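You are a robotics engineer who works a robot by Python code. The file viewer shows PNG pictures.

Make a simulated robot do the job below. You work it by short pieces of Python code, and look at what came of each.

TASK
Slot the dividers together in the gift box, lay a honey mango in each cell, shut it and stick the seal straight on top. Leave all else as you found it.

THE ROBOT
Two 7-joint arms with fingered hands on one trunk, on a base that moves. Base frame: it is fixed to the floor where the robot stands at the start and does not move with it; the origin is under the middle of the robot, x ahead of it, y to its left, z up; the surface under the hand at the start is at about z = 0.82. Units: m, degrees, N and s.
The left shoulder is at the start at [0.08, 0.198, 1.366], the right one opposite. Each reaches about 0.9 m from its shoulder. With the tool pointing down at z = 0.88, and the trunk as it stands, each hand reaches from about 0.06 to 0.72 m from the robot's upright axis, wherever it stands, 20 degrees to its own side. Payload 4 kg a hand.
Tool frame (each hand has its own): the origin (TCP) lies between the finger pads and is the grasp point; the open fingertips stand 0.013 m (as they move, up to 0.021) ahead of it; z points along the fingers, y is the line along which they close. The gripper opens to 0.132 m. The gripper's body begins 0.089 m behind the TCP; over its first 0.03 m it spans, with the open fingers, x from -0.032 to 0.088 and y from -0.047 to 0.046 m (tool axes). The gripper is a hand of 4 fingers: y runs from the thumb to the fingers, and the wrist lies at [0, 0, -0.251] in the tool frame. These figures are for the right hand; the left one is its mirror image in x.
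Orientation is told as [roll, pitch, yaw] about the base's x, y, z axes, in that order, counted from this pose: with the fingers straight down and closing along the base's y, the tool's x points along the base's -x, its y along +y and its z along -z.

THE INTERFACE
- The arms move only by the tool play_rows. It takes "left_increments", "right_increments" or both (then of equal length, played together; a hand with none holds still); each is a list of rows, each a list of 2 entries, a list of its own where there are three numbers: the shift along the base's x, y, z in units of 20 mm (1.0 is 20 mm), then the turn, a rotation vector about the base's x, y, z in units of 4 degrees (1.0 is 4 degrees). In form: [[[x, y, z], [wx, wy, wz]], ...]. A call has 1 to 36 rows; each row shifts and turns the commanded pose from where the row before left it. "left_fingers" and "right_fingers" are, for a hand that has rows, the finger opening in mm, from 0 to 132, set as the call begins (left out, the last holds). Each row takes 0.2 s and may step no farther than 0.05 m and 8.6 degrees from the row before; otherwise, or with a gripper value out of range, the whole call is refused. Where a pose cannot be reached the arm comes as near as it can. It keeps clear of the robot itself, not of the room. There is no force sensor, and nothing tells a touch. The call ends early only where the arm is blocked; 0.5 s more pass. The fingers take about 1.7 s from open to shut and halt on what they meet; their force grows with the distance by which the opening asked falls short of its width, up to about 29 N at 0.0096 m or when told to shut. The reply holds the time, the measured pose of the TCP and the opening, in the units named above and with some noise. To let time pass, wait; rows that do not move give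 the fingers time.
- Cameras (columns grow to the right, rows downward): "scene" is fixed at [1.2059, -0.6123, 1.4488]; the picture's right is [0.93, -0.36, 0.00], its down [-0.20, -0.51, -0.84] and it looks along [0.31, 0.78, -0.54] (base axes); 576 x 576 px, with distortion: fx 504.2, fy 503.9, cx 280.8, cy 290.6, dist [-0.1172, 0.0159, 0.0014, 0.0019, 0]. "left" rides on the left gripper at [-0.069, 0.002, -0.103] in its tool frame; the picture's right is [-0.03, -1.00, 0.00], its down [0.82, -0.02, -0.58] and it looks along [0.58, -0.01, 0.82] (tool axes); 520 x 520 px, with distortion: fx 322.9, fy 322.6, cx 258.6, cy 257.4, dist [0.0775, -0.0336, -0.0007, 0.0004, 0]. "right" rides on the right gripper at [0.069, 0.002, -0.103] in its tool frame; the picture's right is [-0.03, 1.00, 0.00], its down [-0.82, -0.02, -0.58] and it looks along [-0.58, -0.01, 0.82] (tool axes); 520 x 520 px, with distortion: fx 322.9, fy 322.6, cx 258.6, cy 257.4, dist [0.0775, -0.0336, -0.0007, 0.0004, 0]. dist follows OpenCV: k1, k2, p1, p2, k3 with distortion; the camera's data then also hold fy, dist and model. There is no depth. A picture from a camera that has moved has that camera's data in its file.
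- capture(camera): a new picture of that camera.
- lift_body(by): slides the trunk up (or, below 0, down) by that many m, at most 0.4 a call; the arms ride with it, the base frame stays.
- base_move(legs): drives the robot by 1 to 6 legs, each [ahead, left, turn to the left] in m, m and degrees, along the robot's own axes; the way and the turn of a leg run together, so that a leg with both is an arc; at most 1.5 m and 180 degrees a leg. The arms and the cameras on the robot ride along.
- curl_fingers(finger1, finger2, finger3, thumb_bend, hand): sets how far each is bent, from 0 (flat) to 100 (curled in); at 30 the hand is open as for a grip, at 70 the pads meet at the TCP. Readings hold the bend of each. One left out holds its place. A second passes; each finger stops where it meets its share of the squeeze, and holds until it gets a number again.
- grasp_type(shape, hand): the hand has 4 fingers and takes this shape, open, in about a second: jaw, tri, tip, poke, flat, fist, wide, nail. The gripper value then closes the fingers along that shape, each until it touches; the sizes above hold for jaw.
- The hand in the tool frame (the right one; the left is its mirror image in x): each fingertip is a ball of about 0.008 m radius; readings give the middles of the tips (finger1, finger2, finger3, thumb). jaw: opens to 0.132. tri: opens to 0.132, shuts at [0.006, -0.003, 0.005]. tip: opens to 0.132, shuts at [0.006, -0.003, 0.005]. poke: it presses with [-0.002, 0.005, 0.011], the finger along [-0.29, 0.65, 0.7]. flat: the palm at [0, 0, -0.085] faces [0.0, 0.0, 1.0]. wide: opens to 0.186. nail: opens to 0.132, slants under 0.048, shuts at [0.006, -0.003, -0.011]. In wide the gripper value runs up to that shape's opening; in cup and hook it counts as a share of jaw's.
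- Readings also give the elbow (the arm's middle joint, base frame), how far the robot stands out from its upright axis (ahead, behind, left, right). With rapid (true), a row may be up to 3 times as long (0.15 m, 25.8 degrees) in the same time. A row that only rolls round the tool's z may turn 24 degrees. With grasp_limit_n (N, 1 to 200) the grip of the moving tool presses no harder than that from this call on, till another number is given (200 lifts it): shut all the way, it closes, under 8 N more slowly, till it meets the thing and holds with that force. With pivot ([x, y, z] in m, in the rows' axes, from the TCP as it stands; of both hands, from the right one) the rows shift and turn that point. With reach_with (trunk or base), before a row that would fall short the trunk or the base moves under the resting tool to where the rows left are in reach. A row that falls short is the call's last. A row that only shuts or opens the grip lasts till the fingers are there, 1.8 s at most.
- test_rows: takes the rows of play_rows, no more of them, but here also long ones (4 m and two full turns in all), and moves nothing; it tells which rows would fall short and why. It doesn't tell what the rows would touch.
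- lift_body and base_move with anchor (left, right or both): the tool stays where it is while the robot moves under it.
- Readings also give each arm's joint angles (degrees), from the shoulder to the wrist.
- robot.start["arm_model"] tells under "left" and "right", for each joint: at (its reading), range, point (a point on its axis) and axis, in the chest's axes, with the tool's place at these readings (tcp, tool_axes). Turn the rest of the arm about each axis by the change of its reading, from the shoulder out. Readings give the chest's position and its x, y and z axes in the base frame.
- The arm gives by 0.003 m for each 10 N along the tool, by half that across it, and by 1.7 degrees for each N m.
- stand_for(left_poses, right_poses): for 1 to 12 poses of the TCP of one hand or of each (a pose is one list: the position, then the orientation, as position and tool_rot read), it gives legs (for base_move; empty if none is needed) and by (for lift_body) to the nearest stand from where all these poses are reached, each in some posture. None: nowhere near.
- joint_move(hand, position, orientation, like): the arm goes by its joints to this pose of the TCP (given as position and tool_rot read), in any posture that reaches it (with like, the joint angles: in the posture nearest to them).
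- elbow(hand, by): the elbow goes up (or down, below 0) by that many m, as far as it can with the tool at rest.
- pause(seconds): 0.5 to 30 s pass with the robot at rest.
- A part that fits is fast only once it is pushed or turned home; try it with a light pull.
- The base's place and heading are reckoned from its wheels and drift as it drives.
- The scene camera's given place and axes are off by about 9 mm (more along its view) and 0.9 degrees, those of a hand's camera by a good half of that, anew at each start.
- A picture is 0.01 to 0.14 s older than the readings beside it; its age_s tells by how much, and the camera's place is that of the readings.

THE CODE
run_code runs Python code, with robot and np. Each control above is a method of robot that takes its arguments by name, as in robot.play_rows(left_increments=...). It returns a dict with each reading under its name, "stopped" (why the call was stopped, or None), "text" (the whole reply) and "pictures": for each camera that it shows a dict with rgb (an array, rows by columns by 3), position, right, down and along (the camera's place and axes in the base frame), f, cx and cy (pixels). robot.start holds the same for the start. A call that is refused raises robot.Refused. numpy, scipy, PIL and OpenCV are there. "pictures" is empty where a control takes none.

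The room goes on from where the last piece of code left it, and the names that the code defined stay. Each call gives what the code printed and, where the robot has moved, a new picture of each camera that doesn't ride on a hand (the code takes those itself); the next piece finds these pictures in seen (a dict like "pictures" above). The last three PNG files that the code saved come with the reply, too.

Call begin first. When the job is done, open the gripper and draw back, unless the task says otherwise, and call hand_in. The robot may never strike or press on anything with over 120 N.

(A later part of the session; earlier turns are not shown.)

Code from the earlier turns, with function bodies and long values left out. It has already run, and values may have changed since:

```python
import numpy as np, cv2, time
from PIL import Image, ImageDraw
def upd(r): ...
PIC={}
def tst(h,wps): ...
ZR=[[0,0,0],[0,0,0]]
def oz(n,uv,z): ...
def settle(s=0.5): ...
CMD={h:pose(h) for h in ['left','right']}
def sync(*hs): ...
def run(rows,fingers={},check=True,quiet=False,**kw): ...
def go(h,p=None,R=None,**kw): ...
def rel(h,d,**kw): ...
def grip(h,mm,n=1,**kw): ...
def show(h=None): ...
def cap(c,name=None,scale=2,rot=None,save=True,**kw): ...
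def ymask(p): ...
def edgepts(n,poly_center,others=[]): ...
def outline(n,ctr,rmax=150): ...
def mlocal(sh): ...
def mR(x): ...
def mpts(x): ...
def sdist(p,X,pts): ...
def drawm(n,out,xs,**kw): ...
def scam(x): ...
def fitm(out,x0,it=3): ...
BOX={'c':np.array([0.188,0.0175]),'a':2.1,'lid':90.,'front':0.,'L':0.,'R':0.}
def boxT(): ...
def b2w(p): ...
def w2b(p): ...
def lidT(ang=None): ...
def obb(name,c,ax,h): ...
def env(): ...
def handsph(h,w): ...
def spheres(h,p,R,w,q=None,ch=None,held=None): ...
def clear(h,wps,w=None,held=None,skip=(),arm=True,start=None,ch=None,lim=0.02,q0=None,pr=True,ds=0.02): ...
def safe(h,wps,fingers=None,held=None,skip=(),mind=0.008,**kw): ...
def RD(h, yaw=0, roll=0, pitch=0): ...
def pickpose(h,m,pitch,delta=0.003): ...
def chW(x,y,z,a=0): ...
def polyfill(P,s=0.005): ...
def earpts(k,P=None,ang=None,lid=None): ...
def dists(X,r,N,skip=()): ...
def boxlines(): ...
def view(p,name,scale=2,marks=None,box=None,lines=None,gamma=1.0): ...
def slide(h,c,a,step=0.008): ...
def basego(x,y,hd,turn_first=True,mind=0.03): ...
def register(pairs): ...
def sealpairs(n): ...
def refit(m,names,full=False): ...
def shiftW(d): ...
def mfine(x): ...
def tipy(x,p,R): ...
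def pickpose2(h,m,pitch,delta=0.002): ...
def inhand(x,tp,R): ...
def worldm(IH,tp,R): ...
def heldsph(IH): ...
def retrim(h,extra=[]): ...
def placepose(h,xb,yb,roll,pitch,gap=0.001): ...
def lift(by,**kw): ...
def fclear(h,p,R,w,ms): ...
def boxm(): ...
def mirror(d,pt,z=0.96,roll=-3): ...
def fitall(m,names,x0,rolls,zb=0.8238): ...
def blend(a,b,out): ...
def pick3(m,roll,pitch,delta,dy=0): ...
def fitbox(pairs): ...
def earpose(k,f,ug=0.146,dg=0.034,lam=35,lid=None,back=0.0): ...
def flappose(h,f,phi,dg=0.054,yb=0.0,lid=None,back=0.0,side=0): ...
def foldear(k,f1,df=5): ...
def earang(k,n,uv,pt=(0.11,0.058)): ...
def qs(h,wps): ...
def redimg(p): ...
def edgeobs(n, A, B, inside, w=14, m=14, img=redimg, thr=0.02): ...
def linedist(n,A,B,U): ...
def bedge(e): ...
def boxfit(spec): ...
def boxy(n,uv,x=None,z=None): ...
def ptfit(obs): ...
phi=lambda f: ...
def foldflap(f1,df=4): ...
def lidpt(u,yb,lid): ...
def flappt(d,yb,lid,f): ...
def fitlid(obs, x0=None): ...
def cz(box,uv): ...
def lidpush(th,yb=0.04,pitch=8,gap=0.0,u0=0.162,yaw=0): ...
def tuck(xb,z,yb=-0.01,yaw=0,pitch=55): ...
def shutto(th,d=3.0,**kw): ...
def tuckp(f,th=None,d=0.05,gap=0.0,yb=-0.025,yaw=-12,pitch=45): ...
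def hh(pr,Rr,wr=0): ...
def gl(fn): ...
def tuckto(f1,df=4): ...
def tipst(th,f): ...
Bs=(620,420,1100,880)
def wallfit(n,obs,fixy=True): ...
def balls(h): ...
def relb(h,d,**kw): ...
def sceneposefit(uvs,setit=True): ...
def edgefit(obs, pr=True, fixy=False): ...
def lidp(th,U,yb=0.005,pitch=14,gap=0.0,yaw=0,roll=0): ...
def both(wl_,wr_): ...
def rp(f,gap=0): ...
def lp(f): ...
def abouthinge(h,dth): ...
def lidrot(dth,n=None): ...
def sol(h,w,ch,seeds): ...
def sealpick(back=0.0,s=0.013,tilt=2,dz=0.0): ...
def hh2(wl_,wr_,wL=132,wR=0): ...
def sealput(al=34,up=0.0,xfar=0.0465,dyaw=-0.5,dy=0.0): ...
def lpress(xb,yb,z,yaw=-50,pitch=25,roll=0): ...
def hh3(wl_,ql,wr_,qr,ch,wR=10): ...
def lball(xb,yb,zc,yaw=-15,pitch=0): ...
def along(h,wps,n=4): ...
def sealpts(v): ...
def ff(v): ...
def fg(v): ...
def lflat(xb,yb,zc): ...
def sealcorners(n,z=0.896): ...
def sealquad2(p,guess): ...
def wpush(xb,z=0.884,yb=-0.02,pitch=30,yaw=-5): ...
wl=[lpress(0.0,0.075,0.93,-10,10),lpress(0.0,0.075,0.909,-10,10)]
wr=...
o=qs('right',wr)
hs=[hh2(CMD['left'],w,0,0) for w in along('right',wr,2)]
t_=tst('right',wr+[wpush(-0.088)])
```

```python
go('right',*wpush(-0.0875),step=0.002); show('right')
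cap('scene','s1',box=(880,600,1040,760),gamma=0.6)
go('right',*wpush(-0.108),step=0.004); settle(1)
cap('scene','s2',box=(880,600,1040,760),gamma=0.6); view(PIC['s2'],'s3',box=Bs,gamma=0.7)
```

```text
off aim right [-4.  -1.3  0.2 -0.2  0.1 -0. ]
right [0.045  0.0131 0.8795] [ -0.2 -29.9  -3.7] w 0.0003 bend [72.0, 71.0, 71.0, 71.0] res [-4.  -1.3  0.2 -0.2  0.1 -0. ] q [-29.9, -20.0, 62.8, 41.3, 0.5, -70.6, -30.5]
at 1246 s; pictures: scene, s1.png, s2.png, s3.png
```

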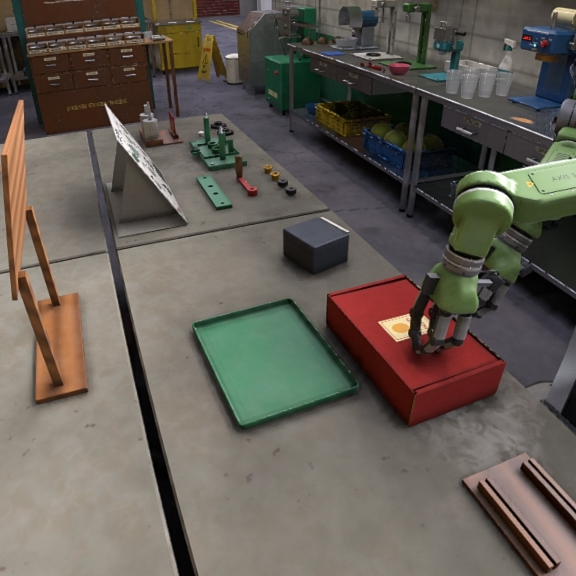

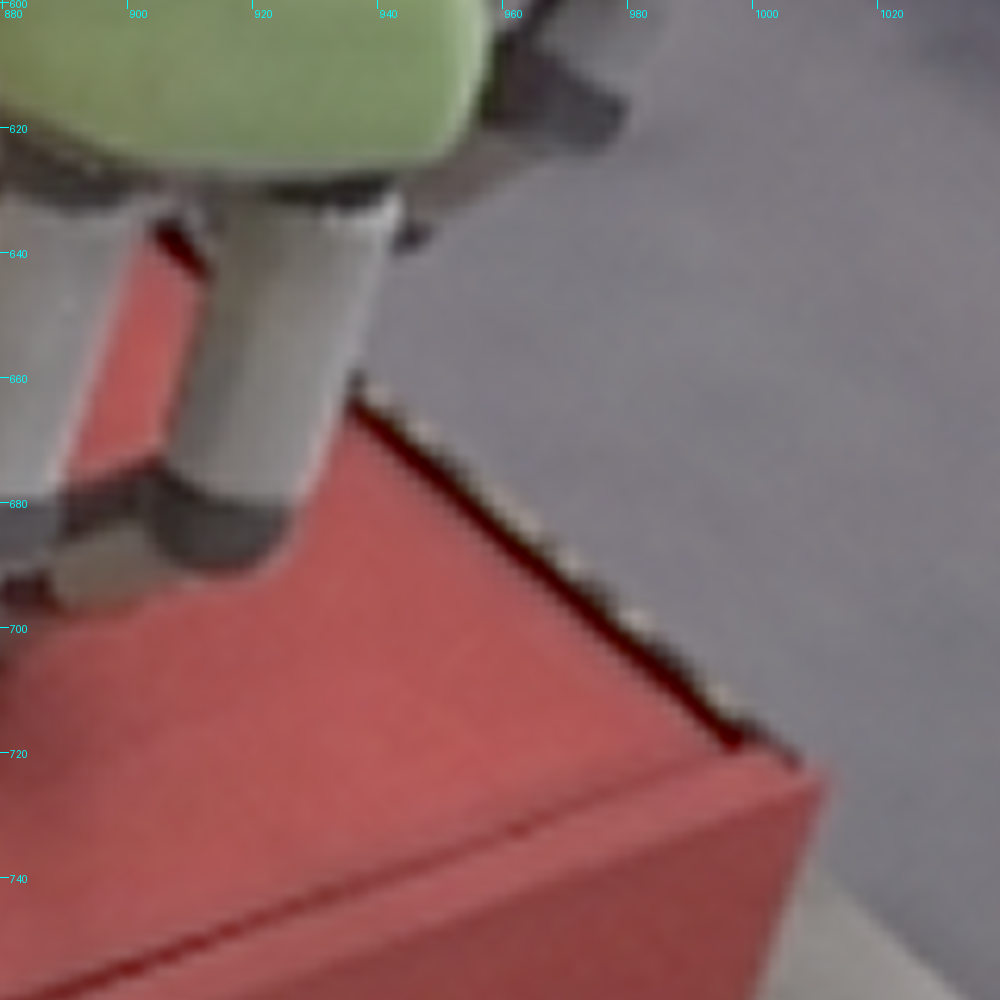

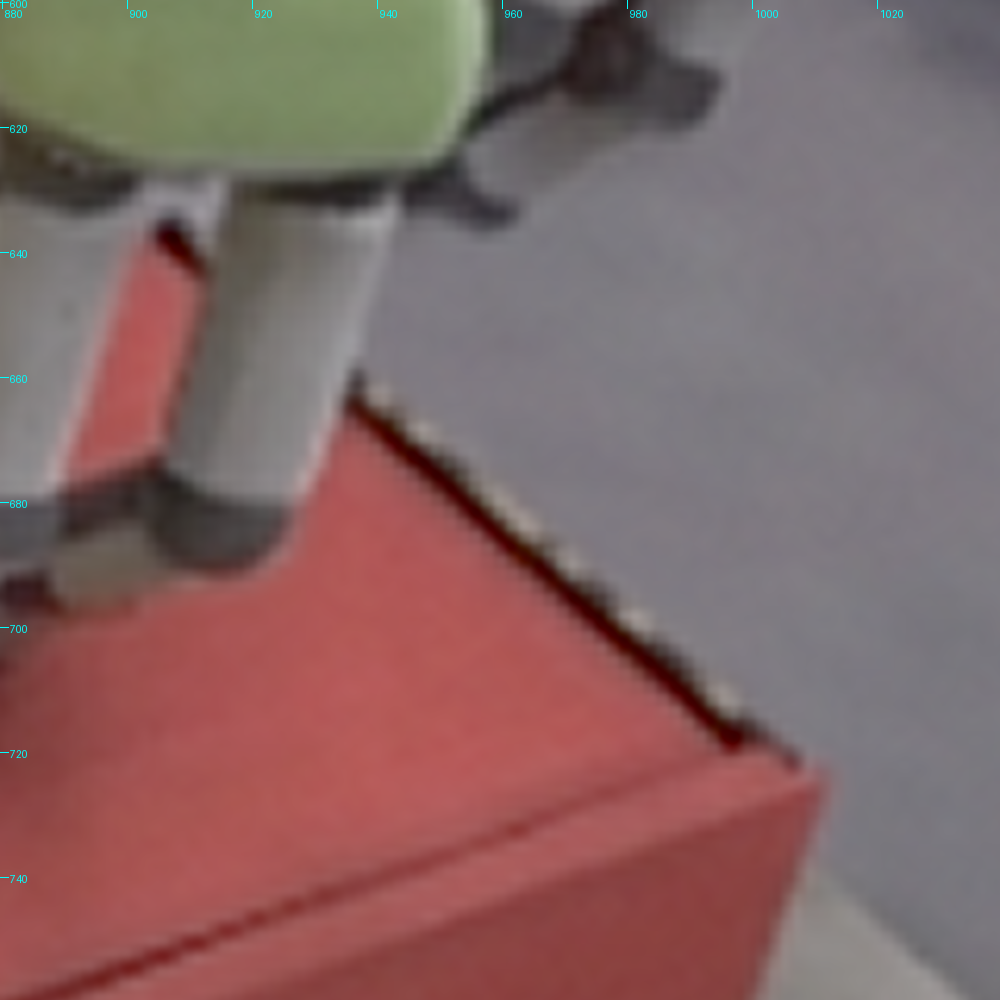

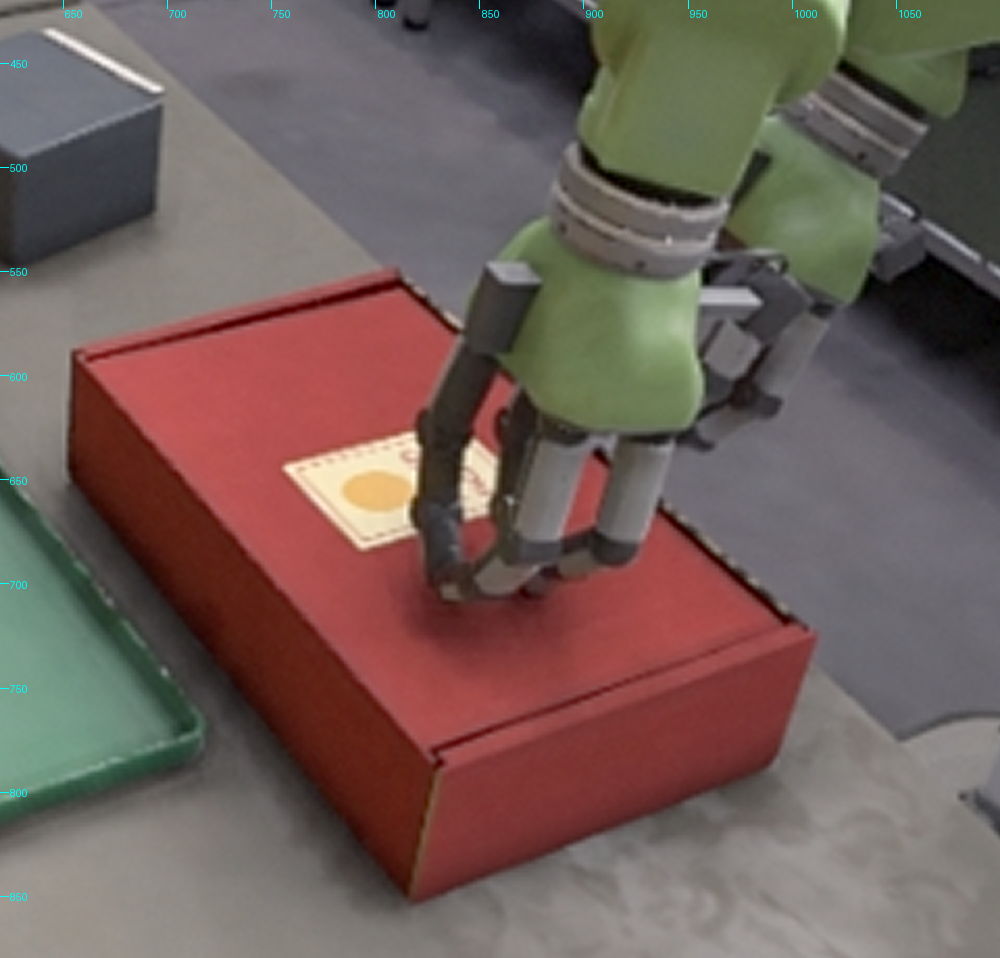

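```python
rel('left',[0,0,0.04],step=0.008)
wr=[wpush(-0.115,0.93,pitch=26),(np.array([0.05,-0.03,0.99]),RD('right',-5,0,18)),(np.array([0.07,-0.17,1.04]),RD('right',30,0,12))]
wl=[(np.array([0.17,0.14,1.0]),RD('left',-20,0,10)),(np.array([0.15,0.18,1.07]),RD('left',-30,0,8))]
qs('left',wl); safe('left',wl,step=0.02)
o=qs('right',wr); assert o[:,1].min()>-38; safe('right',wr,mind=0.005,step=0.02)
run({'left':[ZR],'right':[ZR]},{'left':132,'right':132},check=False)
LV=[(np.array([0.16,0.06,1.06]),RD('left',0,0,0))]
o=qs('left',LV); print(hh2(LV[0],CMD['right'],132,132)); 
if hh2(LV[0],CMD['right'],132,132)[0]>30 and o[:,7].max()<1: safe('left',LV)
settle(); show(); cap('left','l1',gamma=0.8); cap('right','r1',gamma=0.8)
```

```text
q2 [29 27 25 23 22 21] last [  -3   21   60   24   45 -121  -75    0] miss 0.0
left near {} 
q2 [-25 -26 -27 -26 -23 -20 -21 -18 -12] last [   4  -12   82   36   47 -119  -82    0] miss 0.0
right near {'wallF': (19, 'finger', 0)} 
q2 [26 34 45] last [ -16   45   40    9   38 -116  -35    0] miss 0.0
(109, 'finger', 'finger')
left near {} 
left [0.1573 0.0598 1.0585] [  0.    0.2 179.9] w 0.1313 bend [30.0, 30.0, 30.0, 30.0] res [-2.7 -0.2 -1.5 -0.  -0.2 -0.1] q [-16.5, 42.1, 42.3, 12.6, 40.4, -119.2, -33.4]
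right [ 0.0684 -0.1697  1.0401] [ -0.2 -12.1  30. ] w 0.1305 bend [30.0, 30.0, 30.0, 31.0] res [-1.6  0.3  0.1 -0.1 -0.2 -0.1] q [3.7, -14.4, 86.3, 34.6, 46.4, -118.3, -82.3]
baseW [-0.488   0.0272  0.1671] trunk [-0.825, 0.015] t 1258.0
at 1258 s; pictures: scene, l1.png, r1.png
```

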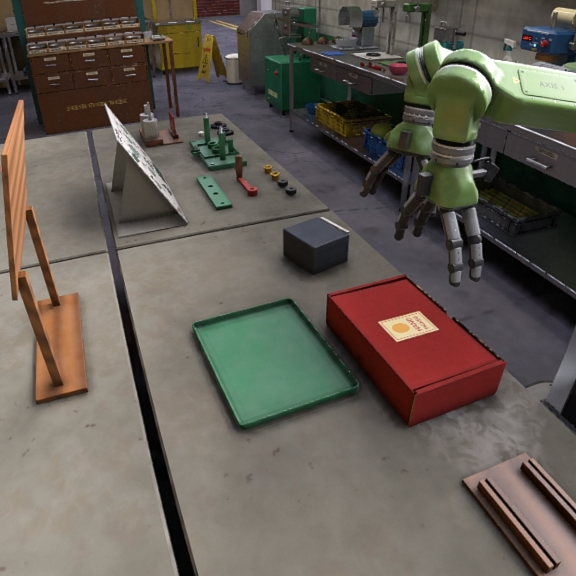

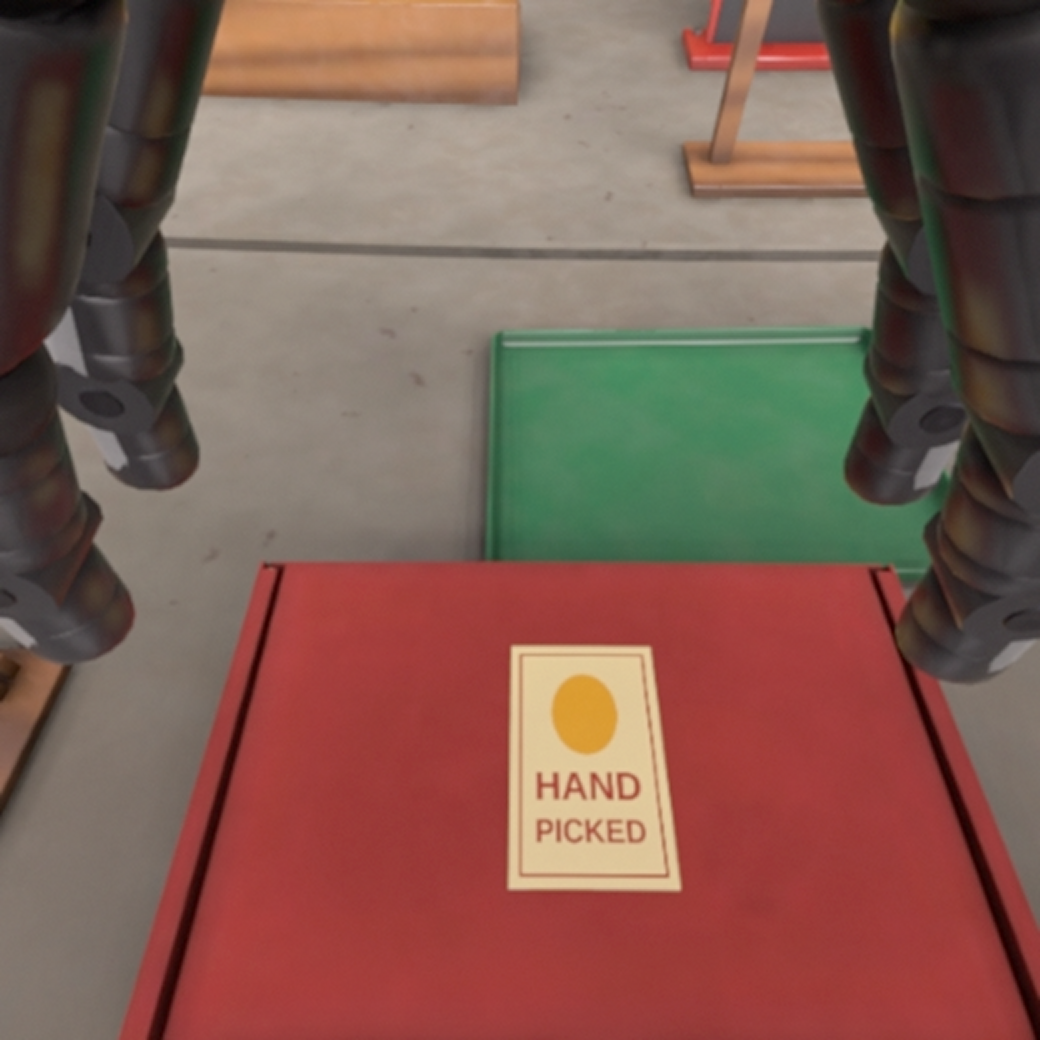

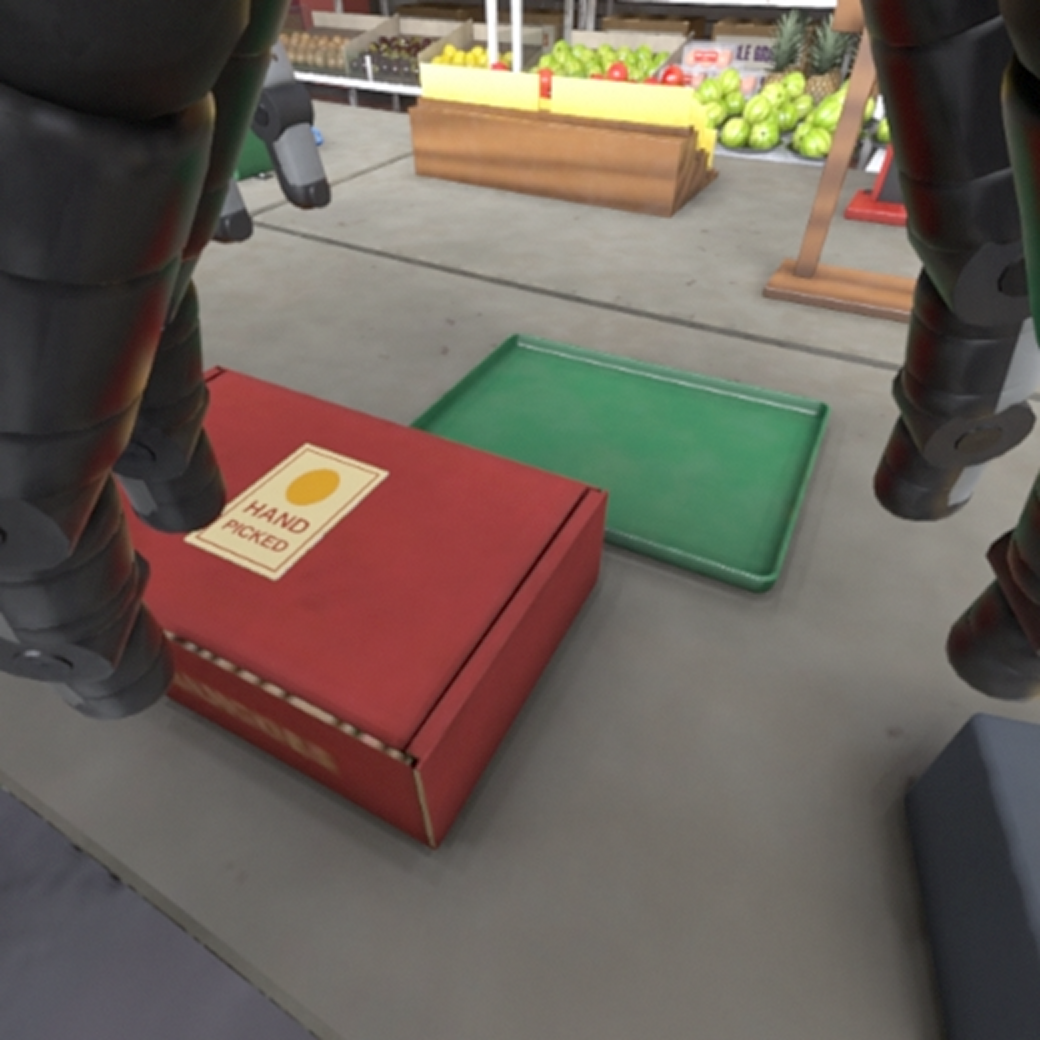

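```python
C=sealcorners('l1',0.896); bk=w2b(np.array([oz('l1',uv,0.896) for uv in [(263,563),(893,566)]]))
ya=lambda e: np.degrees(np.arctan2(-e[0],e[1]))
print('seal centre',np.round(C.mean(0),4),'box back mid',np.round(bk.mean(0),4),'yaw: back edge',round(ya(bk[0]-bk[1]),2),'seal short',round(ya(C[0]-C[1]),2),round(ya(C[3]-C[2]),2),'long',round(np.degrees(np.arctan2(*(C[0]+C[1]-C[2]-C[3])[1::-1])),2))
safe('left',[(np.array([0.10,0.22,1.08]),RD('left',-20,0,10))])
upd(robot.base_move(legs=[[-0.2,0,0]])); settle(); sync()
cap('scene','sE0',save=False); upd(robot.pause(seconds=20)); cap('scene','sE1',save=False)
a0_=PIC['sE0']['rgb'].astype(float)[260:440,310:520]; a1_=PIC['sE1']['rgb'].astype(float)[260:440,310:520]
print('change over the wait: mean',np.abs(a0_-a1_).mean().round(2),'max blurred',np.abs(cv2.GaussianBlur(a0_-a1_,(5,5),1.2)).max().round(1))
st=robot.start['pictures']['scene']['rgb']
Image.fromarray(np.hstack([st,PIC['sE1']['rgb']])).resize((1728,864),Image.BICUBIC).save('cmp.png')
Image.fromarray(((st.astype(float)+PIC['sE1']['rgb'])/2).astype(np.uint8)).resize((1152,1152),Image.BICUBIC).save('blend.png'); show()
```

```text
seal centre [ 0.0021 -0.0017  0.896 ] box back mid [ 0.0891 -0.0016  0.896 ] yaw: back edge -0.03 seal short -0.06 -0.06 long -0.05
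left near {} 
change over the wait: mean 0.86 max blurred 2.9
left [-0.1047  0.2178  1.08  ] [  0.1   9.8 159.8] w 0.1313 bend [30.0, 30.0, 30.0, 30.0] res [-0.3  0.1  0.1  0.   0.   0. ] q [0.8, 0.7, 74.4, 37.9, 51.0, -130.3, -62.8]
right [-0.1359 -0.1713  1.04  ] [ -0.2 -12.   30. ] w 0.1305 bend [30.0, 30.0, 30.0, 31.0] res [-0.4 -0.  -0.1  0.   0.   0. ] q [3.6, -14.3, 85.8, 34.3, 45.9, -117.3, -82.9]
baseW [-0.6997  0.0287  0.2671] trunk [-0.83, 0.01] t 1283.0
at 1283 s; pictures: scene, cmp.png, blend.png
```

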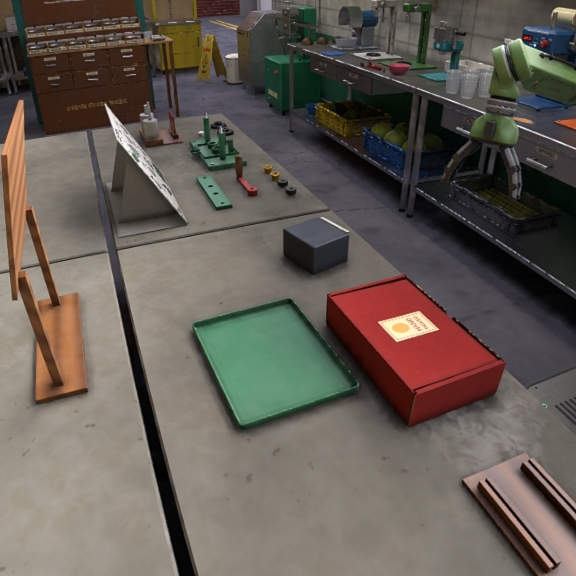

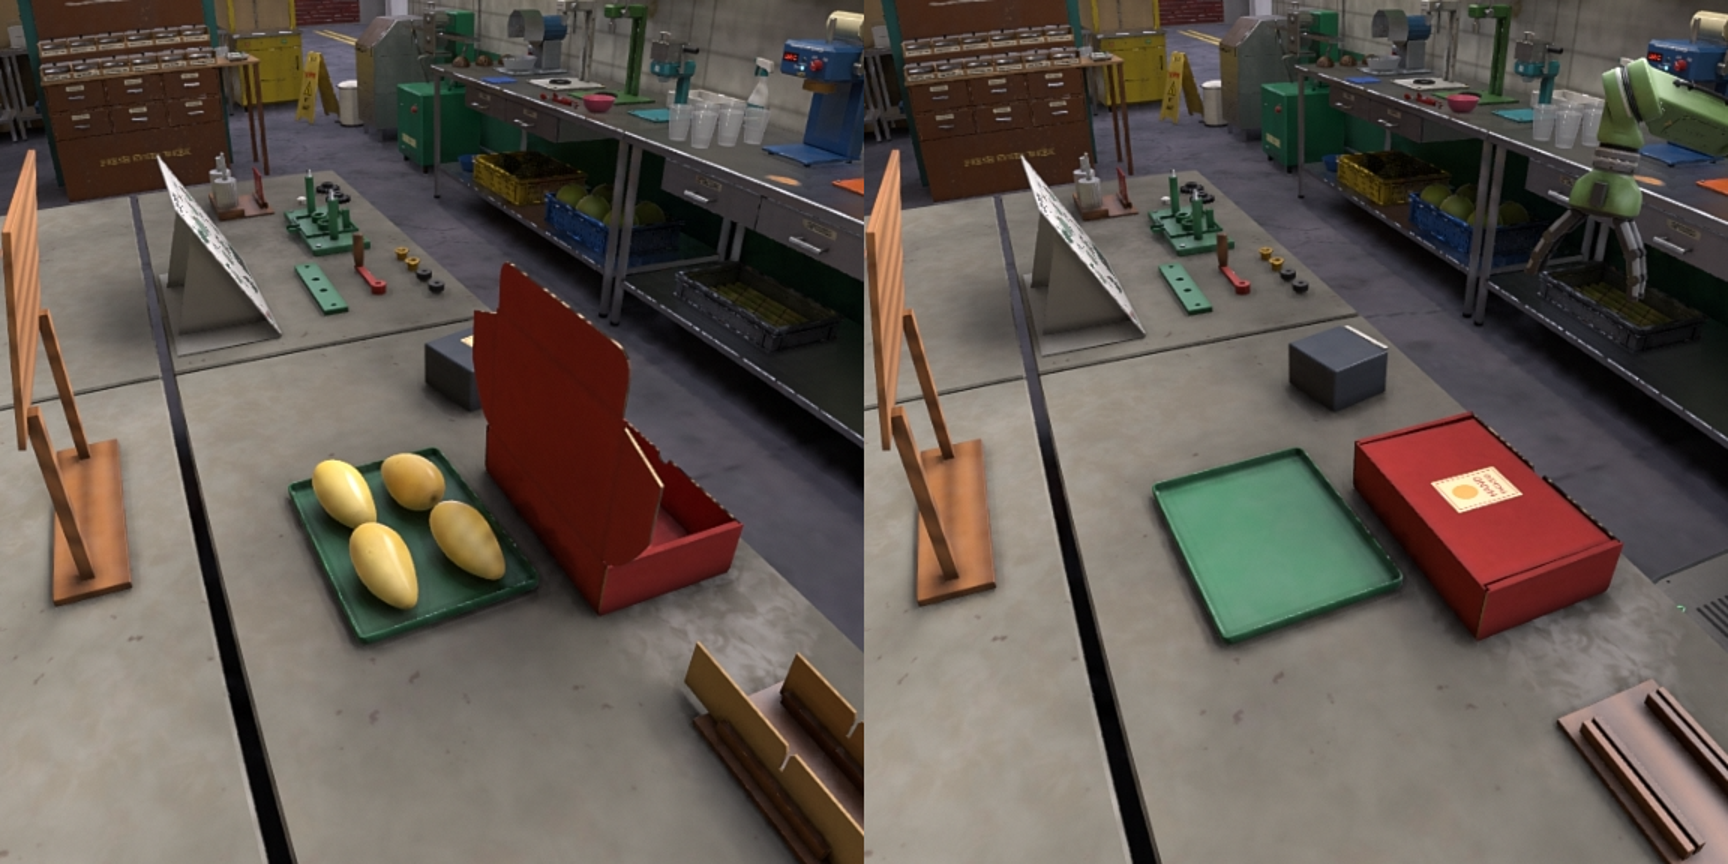

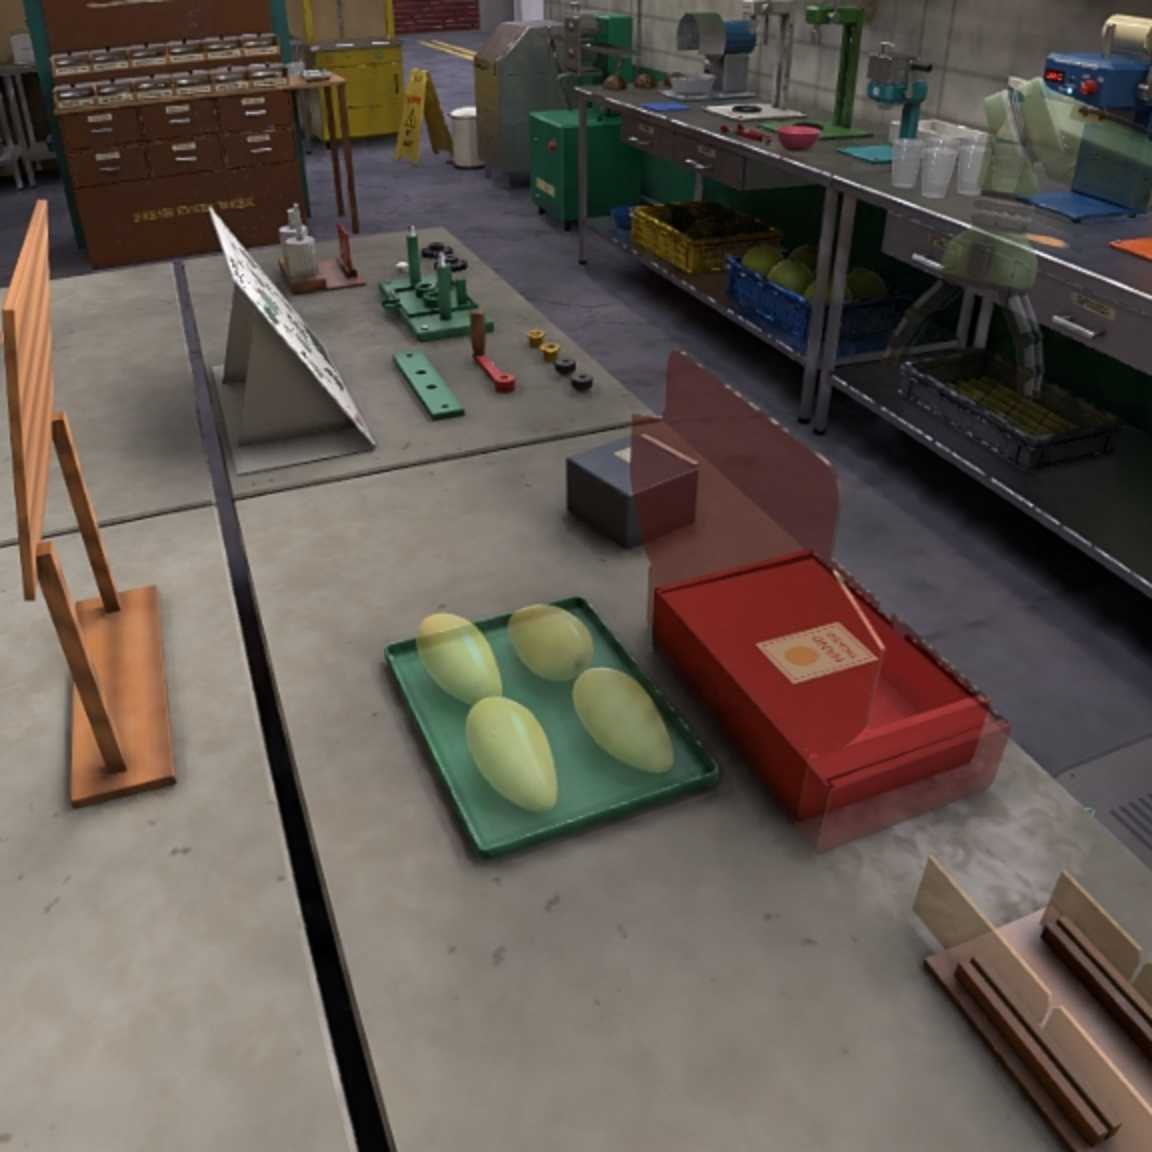

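```python
for a_,b_,z_ in [((800,820),(817,853),0.8195),((973,758),(992,788),0.8195),((990,700),(1011,724),0.894),((650,567),(655,588),0.894)]:
    d=oz('sE1',b_,z_)-oz('sE1',a_,z_); print(np.round(d[:2]*1000),round(np.linalg.norm(d)*1000))
```

```text
[ 6. 36.] 36
[ 9. 36.] 37
[ 4. 31.] 31
[11. 35.] 37
at 1283 s; pictures: none, as the robot has not moved
```

Request:
hand_in()

```text
Handed in.
```

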